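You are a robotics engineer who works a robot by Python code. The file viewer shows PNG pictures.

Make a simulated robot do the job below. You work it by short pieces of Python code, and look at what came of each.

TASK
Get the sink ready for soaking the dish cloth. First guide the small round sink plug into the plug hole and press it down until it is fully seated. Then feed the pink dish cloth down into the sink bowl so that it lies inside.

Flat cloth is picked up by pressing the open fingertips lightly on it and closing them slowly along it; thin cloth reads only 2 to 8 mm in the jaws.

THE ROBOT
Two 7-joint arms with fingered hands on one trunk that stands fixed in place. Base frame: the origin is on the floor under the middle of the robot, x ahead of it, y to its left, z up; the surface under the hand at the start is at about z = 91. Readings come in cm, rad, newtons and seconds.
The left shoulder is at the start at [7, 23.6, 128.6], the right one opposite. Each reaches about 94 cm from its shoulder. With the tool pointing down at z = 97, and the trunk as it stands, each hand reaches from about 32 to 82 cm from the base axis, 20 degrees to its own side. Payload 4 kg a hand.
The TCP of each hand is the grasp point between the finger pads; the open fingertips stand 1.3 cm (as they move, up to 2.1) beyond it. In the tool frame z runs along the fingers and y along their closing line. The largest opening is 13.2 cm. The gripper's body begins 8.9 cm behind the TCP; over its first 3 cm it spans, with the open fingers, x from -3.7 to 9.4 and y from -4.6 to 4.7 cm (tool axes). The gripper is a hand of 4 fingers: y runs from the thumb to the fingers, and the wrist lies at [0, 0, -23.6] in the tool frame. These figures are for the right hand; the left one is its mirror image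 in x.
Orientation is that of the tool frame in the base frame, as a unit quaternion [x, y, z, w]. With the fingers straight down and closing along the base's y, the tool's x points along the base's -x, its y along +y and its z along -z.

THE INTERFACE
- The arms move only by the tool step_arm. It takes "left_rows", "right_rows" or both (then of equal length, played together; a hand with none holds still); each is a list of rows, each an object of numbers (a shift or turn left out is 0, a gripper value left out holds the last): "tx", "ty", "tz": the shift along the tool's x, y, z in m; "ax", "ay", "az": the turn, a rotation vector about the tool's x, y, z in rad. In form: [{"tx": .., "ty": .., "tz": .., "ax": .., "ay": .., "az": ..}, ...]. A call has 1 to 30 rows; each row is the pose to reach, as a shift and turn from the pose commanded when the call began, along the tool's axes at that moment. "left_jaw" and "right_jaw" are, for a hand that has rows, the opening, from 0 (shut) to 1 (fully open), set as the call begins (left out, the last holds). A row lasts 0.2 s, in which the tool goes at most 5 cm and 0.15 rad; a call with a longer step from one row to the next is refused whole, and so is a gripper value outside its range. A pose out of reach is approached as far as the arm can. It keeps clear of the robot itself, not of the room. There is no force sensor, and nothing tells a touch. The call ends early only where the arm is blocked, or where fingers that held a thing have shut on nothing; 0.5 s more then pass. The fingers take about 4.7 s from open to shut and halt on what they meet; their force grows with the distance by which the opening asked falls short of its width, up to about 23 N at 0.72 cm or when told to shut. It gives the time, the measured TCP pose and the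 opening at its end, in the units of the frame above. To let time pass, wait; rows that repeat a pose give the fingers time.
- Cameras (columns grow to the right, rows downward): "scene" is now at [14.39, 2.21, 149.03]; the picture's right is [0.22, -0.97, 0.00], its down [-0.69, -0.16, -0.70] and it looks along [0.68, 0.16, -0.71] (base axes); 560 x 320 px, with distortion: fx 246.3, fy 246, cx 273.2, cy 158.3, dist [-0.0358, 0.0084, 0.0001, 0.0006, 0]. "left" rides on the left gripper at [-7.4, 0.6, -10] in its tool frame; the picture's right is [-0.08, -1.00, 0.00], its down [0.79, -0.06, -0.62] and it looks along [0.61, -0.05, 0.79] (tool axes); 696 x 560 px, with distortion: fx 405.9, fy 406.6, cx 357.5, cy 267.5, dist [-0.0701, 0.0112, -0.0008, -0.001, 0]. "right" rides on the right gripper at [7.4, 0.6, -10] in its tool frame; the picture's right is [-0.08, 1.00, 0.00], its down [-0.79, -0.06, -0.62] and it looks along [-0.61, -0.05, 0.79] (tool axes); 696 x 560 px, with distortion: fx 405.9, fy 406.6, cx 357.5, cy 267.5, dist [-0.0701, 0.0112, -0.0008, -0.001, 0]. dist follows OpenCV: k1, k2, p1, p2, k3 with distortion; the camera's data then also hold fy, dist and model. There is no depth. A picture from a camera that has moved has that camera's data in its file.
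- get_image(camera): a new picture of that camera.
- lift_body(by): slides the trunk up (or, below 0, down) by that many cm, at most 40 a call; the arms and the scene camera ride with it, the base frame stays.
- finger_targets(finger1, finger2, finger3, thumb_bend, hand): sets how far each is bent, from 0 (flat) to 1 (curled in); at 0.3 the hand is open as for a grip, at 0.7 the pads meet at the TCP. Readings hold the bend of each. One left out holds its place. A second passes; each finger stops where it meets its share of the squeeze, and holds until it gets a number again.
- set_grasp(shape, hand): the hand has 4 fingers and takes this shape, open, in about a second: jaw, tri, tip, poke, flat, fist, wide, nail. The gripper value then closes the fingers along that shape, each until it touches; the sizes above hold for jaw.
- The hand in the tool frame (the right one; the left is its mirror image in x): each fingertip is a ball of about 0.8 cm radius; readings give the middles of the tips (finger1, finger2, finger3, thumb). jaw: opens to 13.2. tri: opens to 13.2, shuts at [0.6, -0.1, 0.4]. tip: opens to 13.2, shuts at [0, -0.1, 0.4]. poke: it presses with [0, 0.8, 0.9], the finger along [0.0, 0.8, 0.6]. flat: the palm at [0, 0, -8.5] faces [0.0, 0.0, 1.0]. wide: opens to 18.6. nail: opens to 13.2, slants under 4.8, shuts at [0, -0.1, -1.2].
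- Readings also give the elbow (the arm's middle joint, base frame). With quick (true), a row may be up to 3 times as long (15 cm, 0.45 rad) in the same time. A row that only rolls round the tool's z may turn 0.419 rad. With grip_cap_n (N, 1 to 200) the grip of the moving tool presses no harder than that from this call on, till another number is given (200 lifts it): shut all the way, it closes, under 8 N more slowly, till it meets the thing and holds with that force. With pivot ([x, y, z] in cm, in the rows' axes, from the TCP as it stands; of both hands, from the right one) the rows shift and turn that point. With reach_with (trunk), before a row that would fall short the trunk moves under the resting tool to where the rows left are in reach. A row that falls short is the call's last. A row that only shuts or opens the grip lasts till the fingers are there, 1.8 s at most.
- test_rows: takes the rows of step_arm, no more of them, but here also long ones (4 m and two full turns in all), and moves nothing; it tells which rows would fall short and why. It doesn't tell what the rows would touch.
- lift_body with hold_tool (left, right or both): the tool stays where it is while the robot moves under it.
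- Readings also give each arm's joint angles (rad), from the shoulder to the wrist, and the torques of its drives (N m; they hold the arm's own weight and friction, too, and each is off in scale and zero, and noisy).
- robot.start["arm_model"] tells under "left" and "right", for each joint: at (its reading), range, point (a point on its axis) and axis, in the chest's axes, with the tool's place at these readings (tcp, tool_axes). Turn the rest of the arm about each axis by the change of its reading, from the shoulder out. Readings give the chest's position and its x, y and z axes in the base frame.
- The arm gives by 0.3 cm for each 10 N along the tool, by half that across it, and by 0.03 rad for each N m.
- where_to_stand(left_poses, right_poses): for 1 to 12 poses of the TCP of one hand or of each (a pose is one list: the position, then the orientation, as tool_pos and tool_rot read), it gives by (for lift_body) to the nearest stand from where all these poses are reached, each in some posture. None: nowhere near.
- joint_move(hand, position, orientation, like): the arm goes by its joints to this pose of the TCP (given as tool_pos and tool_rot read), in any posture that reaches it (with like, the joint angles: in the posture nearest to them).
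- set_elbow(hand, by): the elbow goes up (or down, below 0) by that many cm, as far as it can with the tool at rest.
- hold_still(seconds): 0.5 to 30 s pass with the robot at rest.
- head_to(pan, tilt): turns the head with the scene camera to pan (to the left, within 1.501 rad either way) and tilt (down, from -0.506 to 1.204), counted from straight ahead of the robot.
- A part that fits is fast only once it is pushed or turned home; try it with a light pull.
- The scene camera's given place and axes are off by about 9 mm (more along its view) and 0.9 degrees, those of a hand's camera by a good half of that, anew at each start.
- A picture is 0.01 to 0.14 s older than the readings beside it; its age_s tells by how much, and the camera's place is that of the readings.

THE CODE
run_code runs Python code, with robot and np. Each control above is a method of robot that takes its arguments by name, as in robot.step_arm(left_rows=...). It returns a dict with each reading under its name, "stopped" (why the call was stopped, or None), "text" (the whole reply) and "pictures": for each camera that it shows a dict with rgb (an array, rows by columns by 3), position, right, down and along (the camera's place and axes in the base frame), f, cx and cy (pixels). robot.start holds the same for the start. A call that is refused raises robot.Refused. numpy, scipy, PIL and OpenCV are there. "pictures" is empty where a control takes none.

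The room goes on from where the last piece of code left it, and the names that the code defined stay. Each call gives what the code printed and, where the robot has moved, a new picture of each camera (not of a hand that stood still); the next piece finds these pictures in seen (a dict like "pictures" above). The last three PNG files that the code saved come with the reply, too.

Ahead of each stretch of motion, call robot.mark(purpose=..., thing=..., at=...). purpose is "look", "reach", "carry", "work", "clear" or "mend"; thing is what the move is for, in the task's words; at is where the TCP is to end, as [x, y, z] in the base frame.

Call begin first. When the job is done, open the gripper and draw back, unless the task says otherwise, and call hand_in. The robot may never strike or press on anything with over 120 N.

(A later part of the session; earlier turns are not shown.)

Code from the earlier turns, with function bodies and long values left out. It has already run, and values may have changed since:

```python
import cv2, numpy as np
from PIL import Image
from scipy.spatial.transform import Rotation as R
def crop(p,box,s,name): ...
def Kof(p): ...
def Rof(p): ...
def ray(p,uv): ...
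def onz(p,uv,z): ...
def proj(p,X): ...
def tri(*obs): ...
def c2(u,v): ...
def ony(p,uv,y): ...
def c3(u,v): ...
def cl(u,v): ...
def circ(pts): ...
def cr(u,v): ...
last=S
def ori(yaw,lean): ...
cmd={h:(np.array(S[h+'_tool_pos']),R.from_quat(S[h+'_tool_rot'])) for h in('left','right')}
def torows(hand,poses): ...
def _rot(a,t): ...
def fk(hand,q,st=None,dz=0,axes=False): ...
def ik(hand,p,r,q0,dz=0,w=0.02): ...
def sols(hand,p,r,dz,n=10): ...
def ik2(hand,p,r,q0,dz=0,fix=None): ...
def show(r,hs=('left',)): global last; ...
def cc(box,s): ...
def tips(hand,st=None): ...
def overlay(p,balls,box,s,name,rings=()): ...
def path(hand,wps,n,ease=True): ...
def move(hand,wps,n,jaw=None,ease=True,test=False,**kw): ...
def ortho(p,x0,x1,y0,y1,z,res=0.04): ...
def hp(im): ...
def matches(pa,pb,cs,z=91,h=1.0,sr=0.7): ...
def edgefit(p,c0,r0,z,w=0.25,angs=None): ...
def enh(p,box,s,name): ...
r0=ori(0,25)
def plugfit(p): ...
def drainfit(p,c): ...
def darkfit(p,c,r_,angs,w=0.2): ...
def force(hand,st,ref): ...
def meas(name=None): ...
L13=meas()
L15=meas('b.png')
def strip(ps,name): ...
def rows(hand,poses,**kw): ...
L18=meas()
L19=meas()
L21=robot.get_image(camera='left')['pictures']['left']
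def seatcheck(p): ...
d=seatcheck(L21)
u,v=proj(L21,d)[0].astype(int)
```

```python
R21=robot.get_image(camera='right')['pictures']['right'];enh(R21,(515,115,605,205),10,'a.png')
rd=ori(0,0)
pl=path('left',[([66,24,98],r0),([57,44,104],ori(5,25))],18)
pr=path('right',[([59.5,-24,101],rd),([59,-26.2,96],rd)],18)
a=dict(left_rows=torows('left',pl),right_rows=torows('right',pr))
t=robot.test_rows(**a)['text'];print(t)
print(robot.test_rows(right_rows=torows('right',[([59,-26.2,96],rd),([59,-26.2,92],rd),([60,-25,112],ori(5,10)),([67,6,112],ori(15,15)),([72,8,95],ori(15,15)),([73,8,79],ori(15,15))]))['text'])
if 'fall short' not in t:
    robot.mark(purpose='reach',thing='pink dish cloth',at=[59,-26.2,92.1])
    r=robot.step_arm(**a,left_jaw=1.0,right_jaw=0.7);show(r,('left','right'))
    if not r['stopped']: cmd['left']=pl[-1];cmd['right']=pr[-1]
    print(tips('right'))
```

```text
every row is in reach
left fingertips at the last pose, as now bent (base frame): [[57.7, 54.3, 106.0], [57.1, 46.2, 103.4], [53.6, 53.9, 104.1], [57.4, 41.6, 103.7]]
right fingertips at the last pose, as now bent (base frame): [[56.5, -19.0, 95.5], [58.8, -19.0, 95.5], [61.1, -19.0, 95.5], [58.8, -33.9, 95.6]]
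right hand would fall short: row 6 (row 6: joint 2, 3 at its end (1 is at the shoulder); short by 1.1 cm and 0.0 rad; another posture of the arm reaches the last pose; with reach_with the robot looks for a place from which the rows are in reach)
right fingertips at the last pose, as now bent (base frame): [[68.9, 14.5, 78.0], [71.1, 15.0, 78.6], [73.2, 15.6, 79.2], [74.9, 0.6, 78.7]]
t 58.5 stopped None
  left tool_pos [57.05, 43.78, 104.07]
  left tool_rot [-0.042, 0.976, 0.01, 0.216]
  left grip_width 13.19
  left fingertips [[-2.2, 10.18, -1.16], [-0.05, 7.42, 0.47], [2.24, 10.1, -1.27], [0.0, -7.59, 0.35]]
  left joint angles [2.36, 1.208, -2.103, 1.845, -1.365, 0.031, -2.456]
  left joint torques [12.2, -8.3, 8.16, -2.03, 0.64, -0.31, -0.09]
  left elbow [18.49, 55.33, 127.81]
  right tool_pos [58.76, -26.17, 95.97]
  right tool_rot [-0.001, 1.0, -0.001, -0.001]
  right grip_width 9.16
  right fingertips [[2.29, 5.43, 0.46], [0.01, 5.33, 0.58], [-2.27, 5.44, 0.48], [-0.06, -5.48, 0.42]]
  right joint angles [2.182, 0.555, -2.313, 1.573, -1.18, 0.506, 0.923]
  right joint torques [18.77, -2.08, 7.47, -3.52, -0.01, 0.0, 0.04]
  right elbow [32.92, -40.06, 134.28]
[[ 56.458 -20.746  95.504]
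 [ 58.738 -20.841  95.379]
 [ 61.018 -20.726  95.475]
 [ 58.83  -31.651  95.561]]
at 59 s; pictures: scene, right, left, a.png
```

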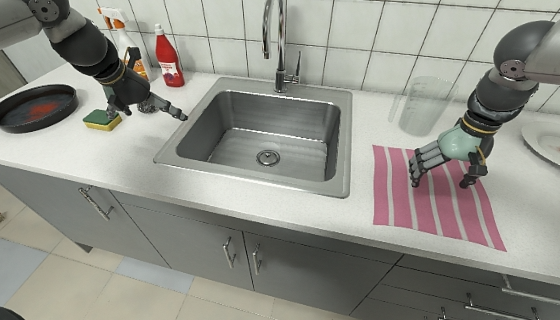

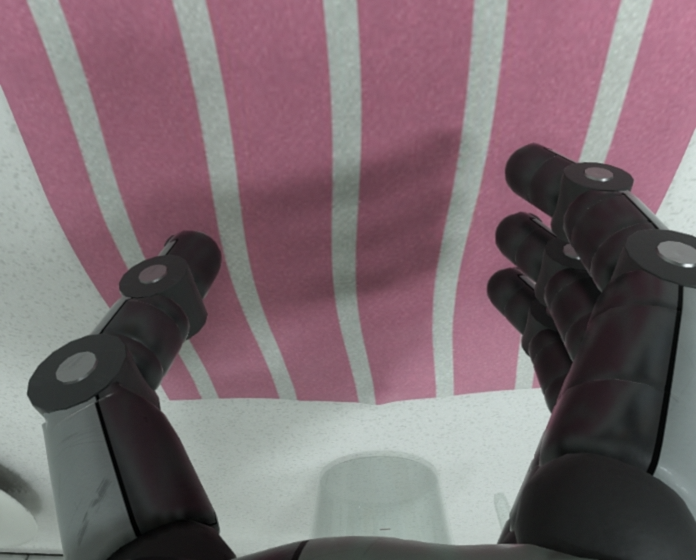

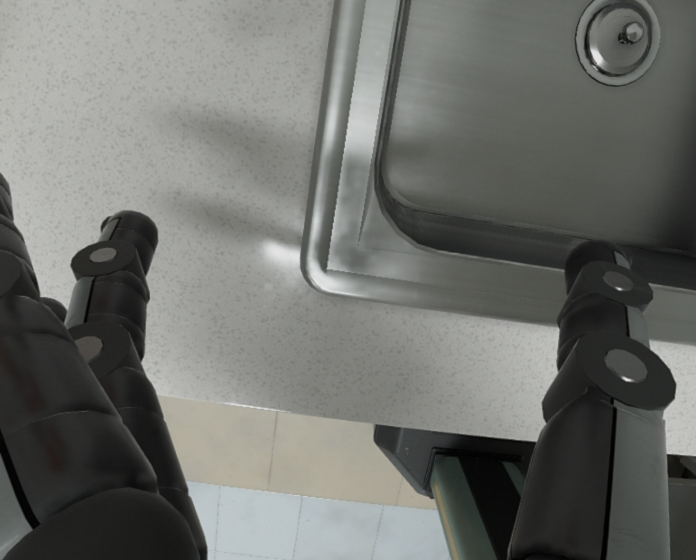

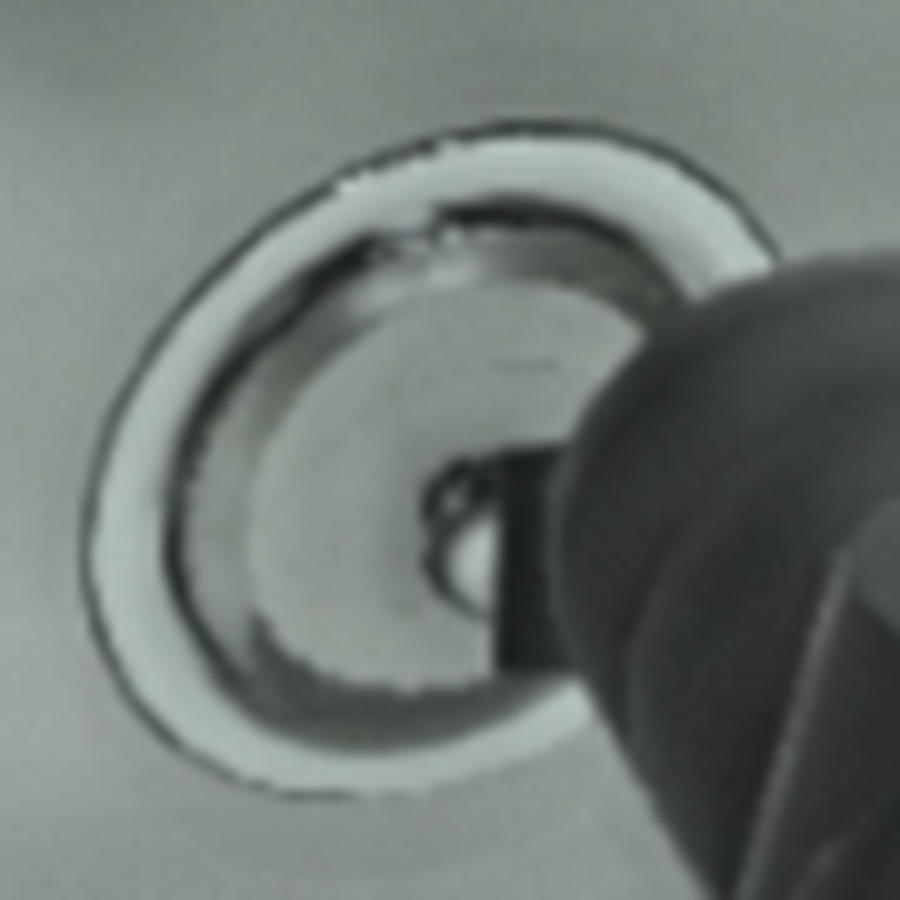

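```python
L22=seen['left'];S22=seen['scene'];enh(L22,(565,0,675,100),9,'a.png')
hovr=dict(last)
robot.mark(purpose='reach',thing='pink dish cloth',at=[59,-26.2,92.1])
r=move('right',[([59,-26.2,92.1],rd)],6)
print(force('right',last,hovr),tips('right'))
```

```text
t 60.0 stopped None
  right tool_pos [58.76, -26.16, 92.41]
  right tool_rot [-0.001, 1.0, 0.002, 0.0]
  right grip_width 9.16
  right fingertips [[2.29, 5.43, 0.46], [0.01, 5.33, 0.58], [-2.27, 5.44, 0.48], [-0.06, -5.48, 0.42]]
  right joint angles [2.082, 0.585, -2.262, 1.566, -1.175, 0.422, 0.918]
  right joint torques [15.22, -2.61, 6.15, -1.36, -0.06, 0.03, 0.1]
  right elbow [34.36, -40.85, 131.85]
  cmd [ 59.  -26.2  92.1] err [-0.24  0.04  0.31]
[-0.8  0.7 -7.1] [[ 56.459 -20.733  91.972]
 [ 58.739 -20.828  91.851]
 [ 61.019 -20.714  91.952]
 [ 58.831 -31.638  91.968]]
at 60 s; pictures: scene, right, a.png
```

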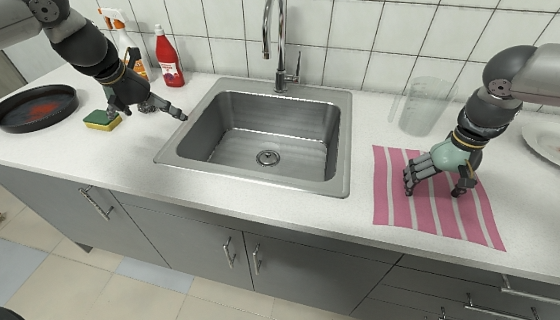

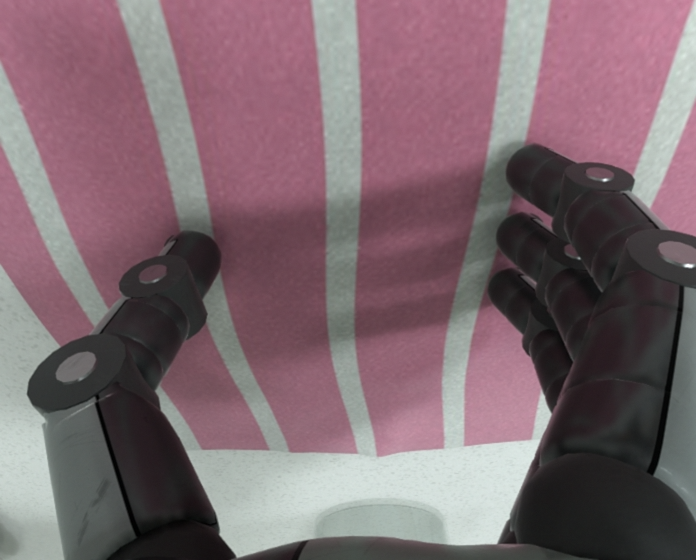

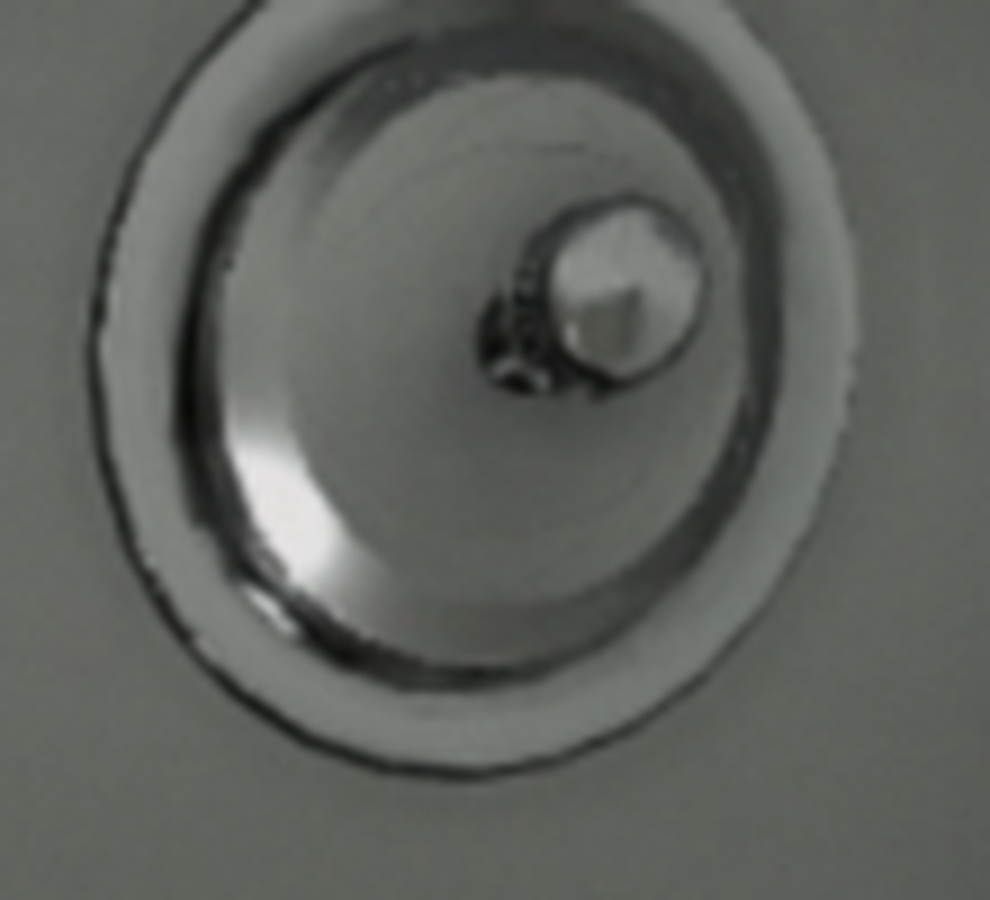

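```python
robot.mark(purpose='reach',thing='pink dish cloth',at=[59,-26.2,92.1])
r=move('right',[([59,-26.2,92.05],rd)],17,jaw=0.0)
print(force('right',last,hovr),tips('right'))
```

```text
t 68.2 stopped None
  right tool_pos [58.83, -26.28, 92.57]
  right tool_rot [-0.001, 1.0, -0.001, 0.001]
  right grip_width 0.0
  right fingertips [[2.27, -0.85, 0.06], [0.03, 0.79, 0.64], [-2.26, -0.97, 0.02], [0.0, -1.02, 0.28]]
  right joint angles [2.084, 0.583, -2.262, 1.564, -1.18, 0.422, 0.92]
  right joint torques [14.14, -3.38, 5.72, -0.99, 0.46, 0.3, 0.06]
  right elbow [34.75, -40.79, 132.08]
  cmd [ 59.   -26.2   92.05] err [-0.17 -0.08  0.52]
[ -0.4   2.4 -10. ] [[ 56.562 -27.135  92.507]
 [ 58.8   -25.491  91.928]
 [ 61.092 -27.246  92.556]
 [ 58.833 -27.301  92.292]]
at 68 s; pictures: scene, right
```

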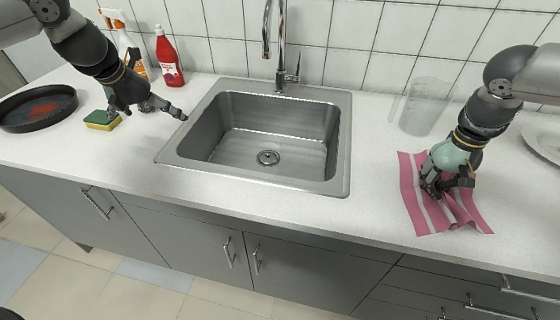

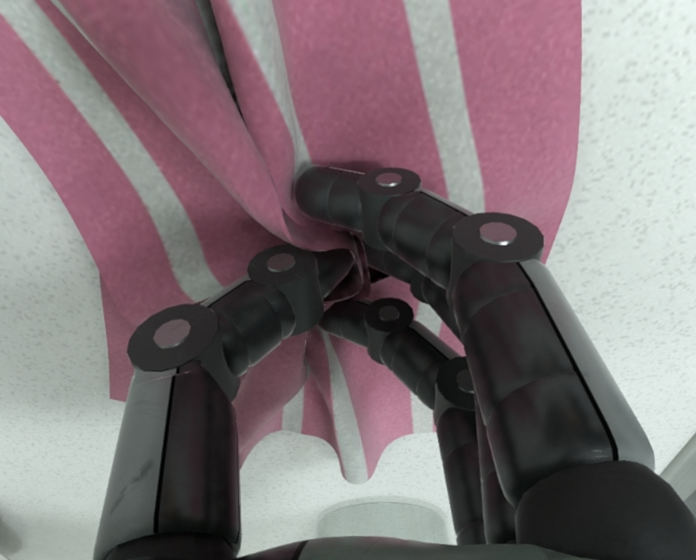

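```python
wps=[([59,-26.2,97],rd),([60,-23,112],ori(5,10))]
t=move('right',wps,13,test=True)
if 'fall short' not in t:
    robot.mark(purpose='carry',thing='pink dish cloth',at=[60,-23,112])
    r=move('right',wps,13)
```

```text
every row is in reach
right fingertips at the last pose, as now bent (base frame): [[57.6, -24.2, 111.6], [59.8, -22.4, 111.4], [62.1, -24.0, 112.4], [59.9, -24.2, 111.7]]
t 71.3 stopped None
  right tool_pos [59.78, -23.02, 111.99]
  right tool_rot [-0.042, 0.996, 0.006, 0.084]
  right grip_width 0.0
  right fingertips [[2.33, -1.04, -0.14], [0.07, 1.23, 0.92], [-2.32, -1.15, -0.07], [0.03, -0.29, -0.02]]
  right joint angles [2.449, 0.517, -2.234, 1.562, -1.292, 0.613, 0.848]
  right joint torques [16.43, -3.46, 7.01, -5.7, 0.16, -0.09, 0.03]
  right elbow [28.42, -38.51, 141.78]
  cmd [ 60. -23. 112.] err [-0.22 -0.02 -0.01]
at 71 s; pictures: scene, right
```

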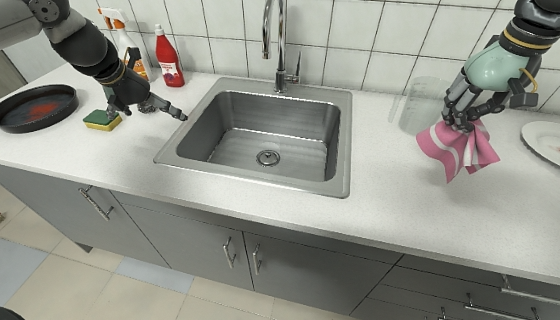

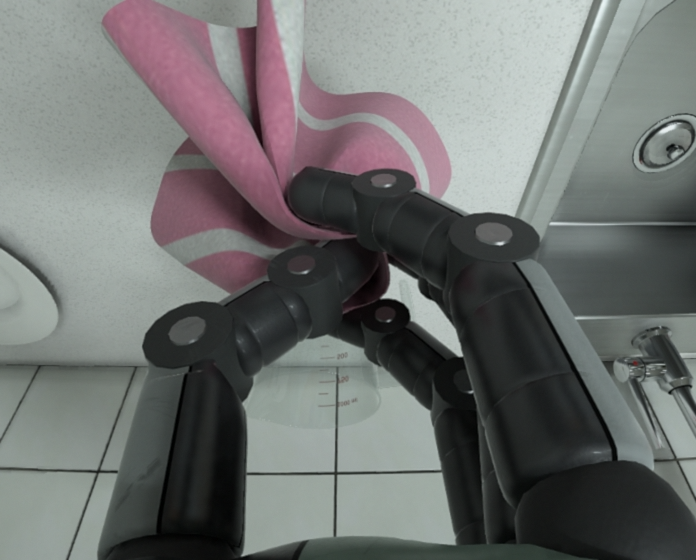

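```python
rb=ori(25,16)
full=[([63,-8,112],ori(12,13)),([69,5,111],rb),([71,6.5,104],rb),([71.5,6.5,97],rb),([71.5,6.5,79],rb)]
t=robot.test_rows(right_rows=torows('right',full))['text'];print(t)
t=move('right',full[:4],18,test=True)
if 'fall short' not in t:
    robot.mark(purpose='carry',thing='pink dish cloth',at=[71.5,6.5,79])
    r=move('right',full[:4],18)
    Image.fromarray(robot.get_image(camera='left')['pictures']['left']['rgb']).save('a.png')
```

```text
every row is in reach
right fingertips at the last pose, as now bent (base frame): [[69.8, 4.5, 78.6], [71.1, 7.6, 78.2], [73.8, 6.3, 79.8], [71.4, 6.2, 79.1]]
every row is in reach
right fingertips at the last pose, as now bent (base frame): [[69.7, 4.5, 96.6], [71.1, 7.5, 96.2], [73.8, 6.3, 97.8], [71.4, 6.2, 97.1]]
t 77.2 stopped None
  right tool_pos [71.19, 6.37, 97.09]
  right tool_rot [-0.214, 0.967, 0.032, 0.137]
  right grip_width 0.0
  right fingertips [[2.31, -1.07, -0.12], [-0.11, 1.28, 0.91], [-2.32, -1.15, -0.07], [0.03, -0.29, -0.02]]
  right joint angles [1.967, -0.185, -2.234, 0.873, -0.962, 0.579, 0.792]
  right joint torques [21.8, 4.39, 4.71, -5.55, 0.38, -0.24, 0.0]
  right elbow [38.76, -14.81, 130.0]
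  cmd [71.5  6.5 97. ] err [-0.31 -0.13  0.09]
at 77 s; pictures: scene, right, a.png
```

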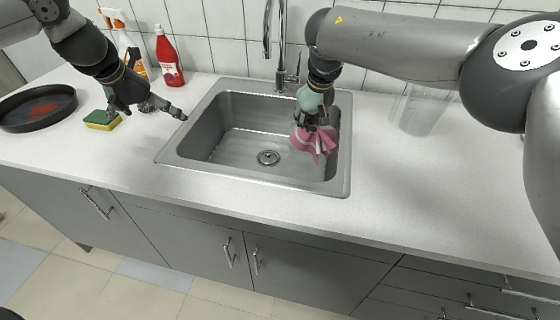

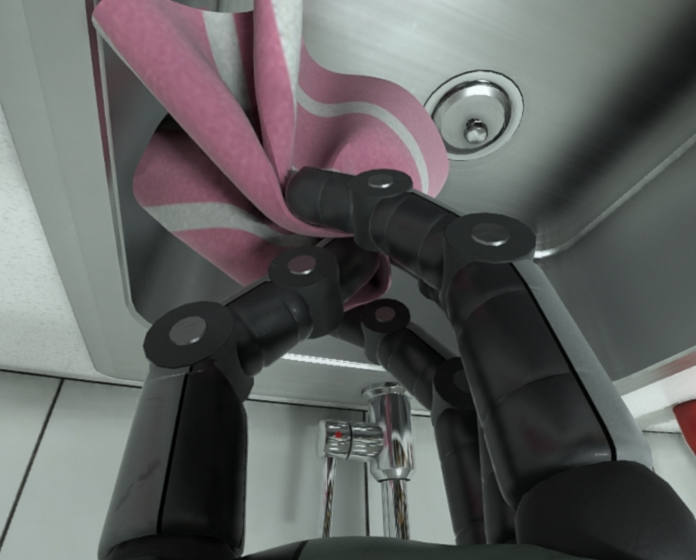

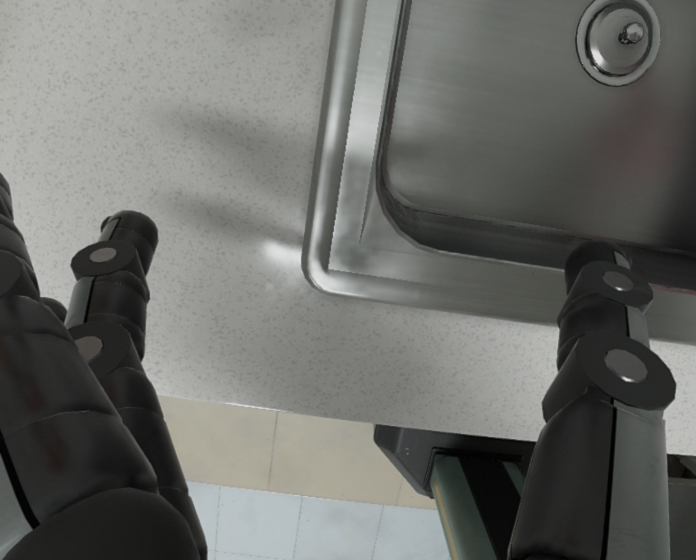

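```python
hovr=dict(last)
wps=[([71.3,7,78.5],rb)]
t=move('right',wps,13,test=True)
if 'fall short' not in t:
    robot.mark(purpose='carry',thing='pink dish cloth',at=[71.3,7,78.5])
    r=move('right',wps,13)
    Image.fromarray(robot.get_image(camera='left')['pictures']['left']['rgb']).save('a.png')
```

```text
every row is in reach
right fingertips at the last pose, as now bent (base frame): [[69.6, 4.9, 78.1], [70.8, 8.2, 77.7], [73.6, 6.8, 79.3], [71.3, 6.7, 78.6]]
t 81.3 stopped None
  right tool_pos [71.18, 6.72, 78.61]
  right tool_rot [-0.214, 0.967, 0.031, 0.136]
  right grip_width 0.0
  right fingertips [[2.31, -1.07, -0.12], [-0.11, 1.28, 0.91], [-2.32, -1.15, -0.07], [0.03, -0.29, -0.02]]
  right joint angles [1.569, -0.227, -2.171, 0.658, -0.918, 0.304, 0.641]
  right joint torques [22.68, 0.13, 4.67, -3.23, 0.57, -0.29, 0.1]
  right elbow [40.27, -13.15, 116.86]
  cmd [71.3  7.  78.5] err [-0.12 -0.28  0.11]
at 81 s; pictures: scene, right, a.png
```

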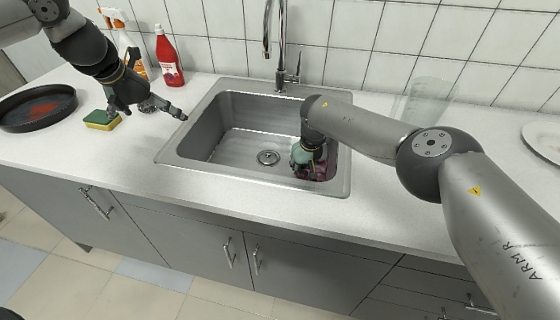

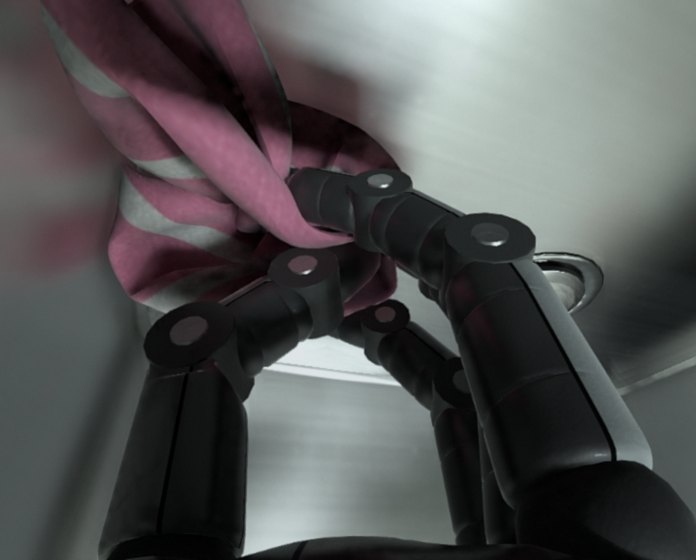

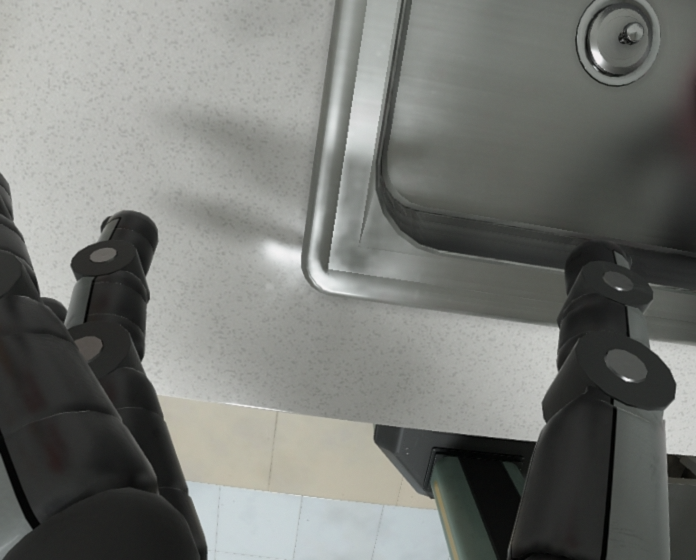

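```python
robot.mark(purpose='clear',thing='pink dish cloth',at=[70.5,6.5,91])
zs=[78.52,78.56,78.6,78.7,78.8,78.9,79.1,79.3,79.6,80,80.6,81.5,82.8,84.4,86.2,88,89.7,91]
r=rows('right',[([71.3-0.8*(z-78.5)/12.5,7-0.5*(z-78.5)/12.5,z],rb) for z in zs],right_jaw=0.6)
```

```text
t 86.2 stopped None
  right tool_pos [70.43, 6.39, 91.11]
  right tool_rot [-0.214, 0.967, 0.031, 0.137]
  right grip_width 7.87
  right fingertips [[2.23, 4.79, 0.46], [0.02, 4.78, 0.48], [-2.36, 4.85, 0.47], [-0.04, -4.88, 0.36]]
  right joint angles [1.799, -0.127, -2.025, 0.871, -1.087, 0.318, 0.667]
  right joint torques [21.37, 1.9, 5.57, -4.15, 0.47, -0.08, -0.03]
  right elbow [40.38, -16.54, 124.79]
at 86 s; pictures: scene, right
```

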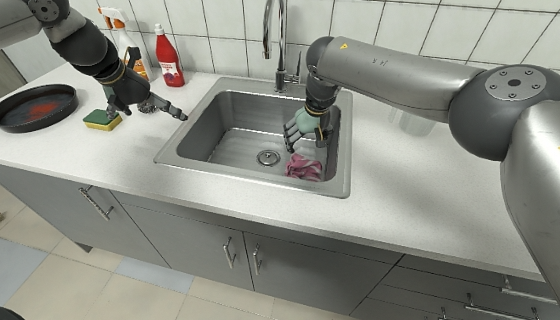

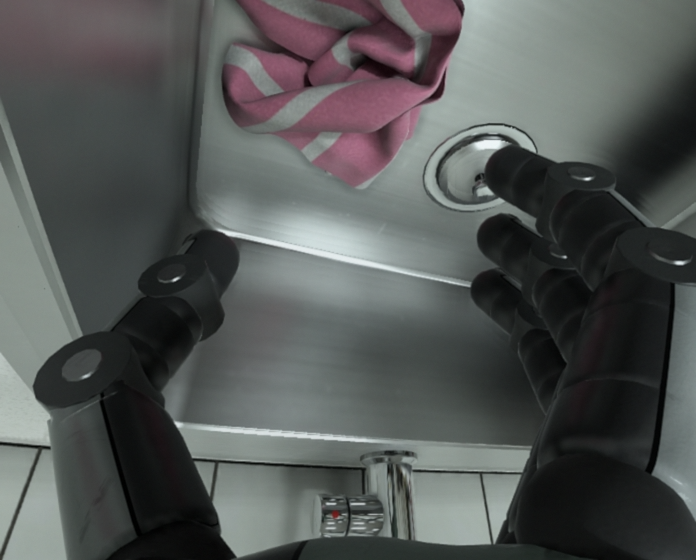

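```python
wps=[([68,4,100],ori(20,14)),([57,-10,110],ori(10,5))]
t=move('right',wps,12,test=True)
if 'fall short' not in t:
    robot.mark(purpose='clear',thing='pink dish cloth',at=[57,-10,110])
    r=move('right',wps,12,jaw=1.0)
    Lf=robot.get_image(camera='left')['pictures']['left'];Sf=robot.get_image(camera='scene')['pictures']['scene']
    Image.fromarray(np.hstack([np.array(Image.fromarray(p['rgb']).crop((565,0,675,100)).resize((660,600),Image.LANCZOS)) for p in(L22,Lf)])).save('a.png')
    enh(Sf,(130,0,480,220),3,'b.png')
```

```text
every row is in reach
right fingertips at the last pose, as now bent (base frame): [[53.8, -5.8, 109.4], [56.0, -5.4, 109.6], [58.3, -5.0, 109.8], [57.7, -15.0, 109.6]]
t 89.1 stopped None
  right tool_pos [56.78, -10.05, 110.0]
  right tool_rot [-0.088, 0.995, 0.006, 0.044]
  right grip_width 13.18
  right fingertips [[2.25, 7.42, 0.48], [0.0, 7.43, 0.47], [-2.3, 7.44, 0.63], [0.06, -7.59, 0.38]]
  right joint angles [2.393, 0.29, -2.129, 1.573, -1.237, 0.702, 1.031]
  right joint torques [16.27, 1.1, 6.52, -5.54, 0.12, -0.08, -0.04]
  right elbow [31.41, -30.74, 142.4]
  cmd [ 57. -10. 110.] err [-0.22 -0.05  0.  ]
at 89 s; pictures: scene, right, a.png, b.png
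```

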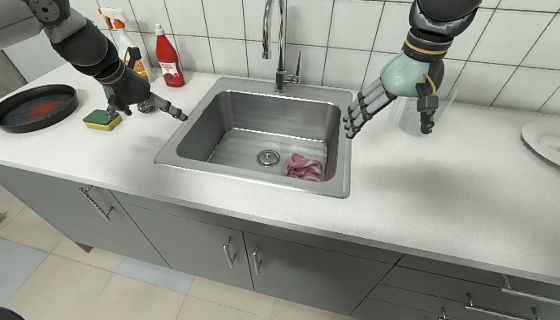

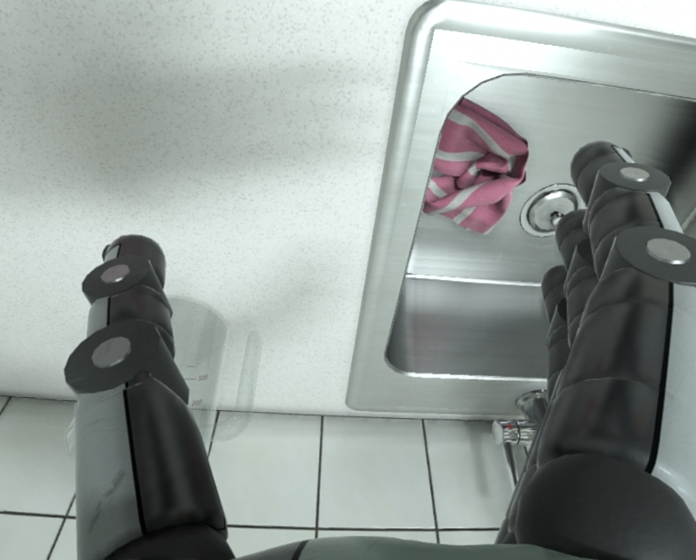

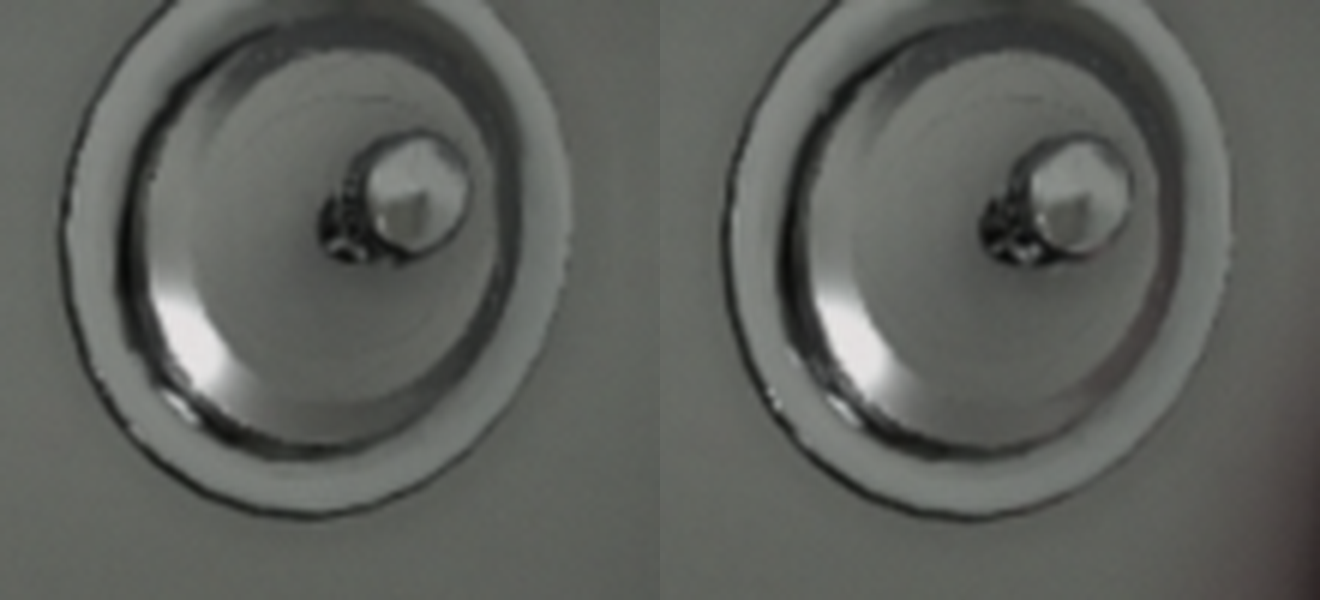

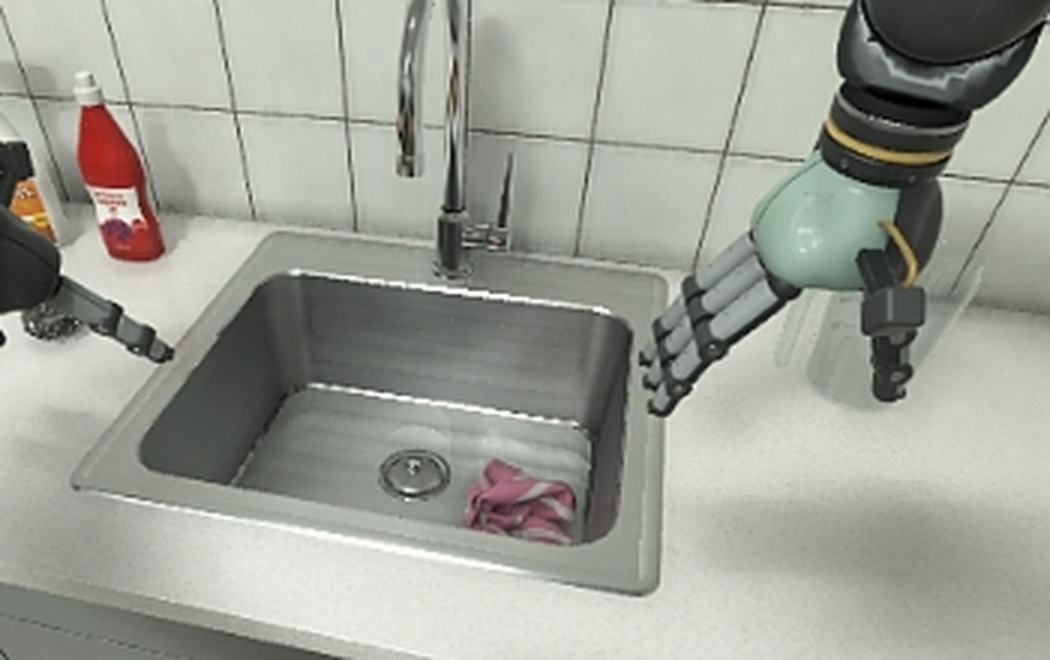

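Request:
hand_in()

```text
Handed in.
```

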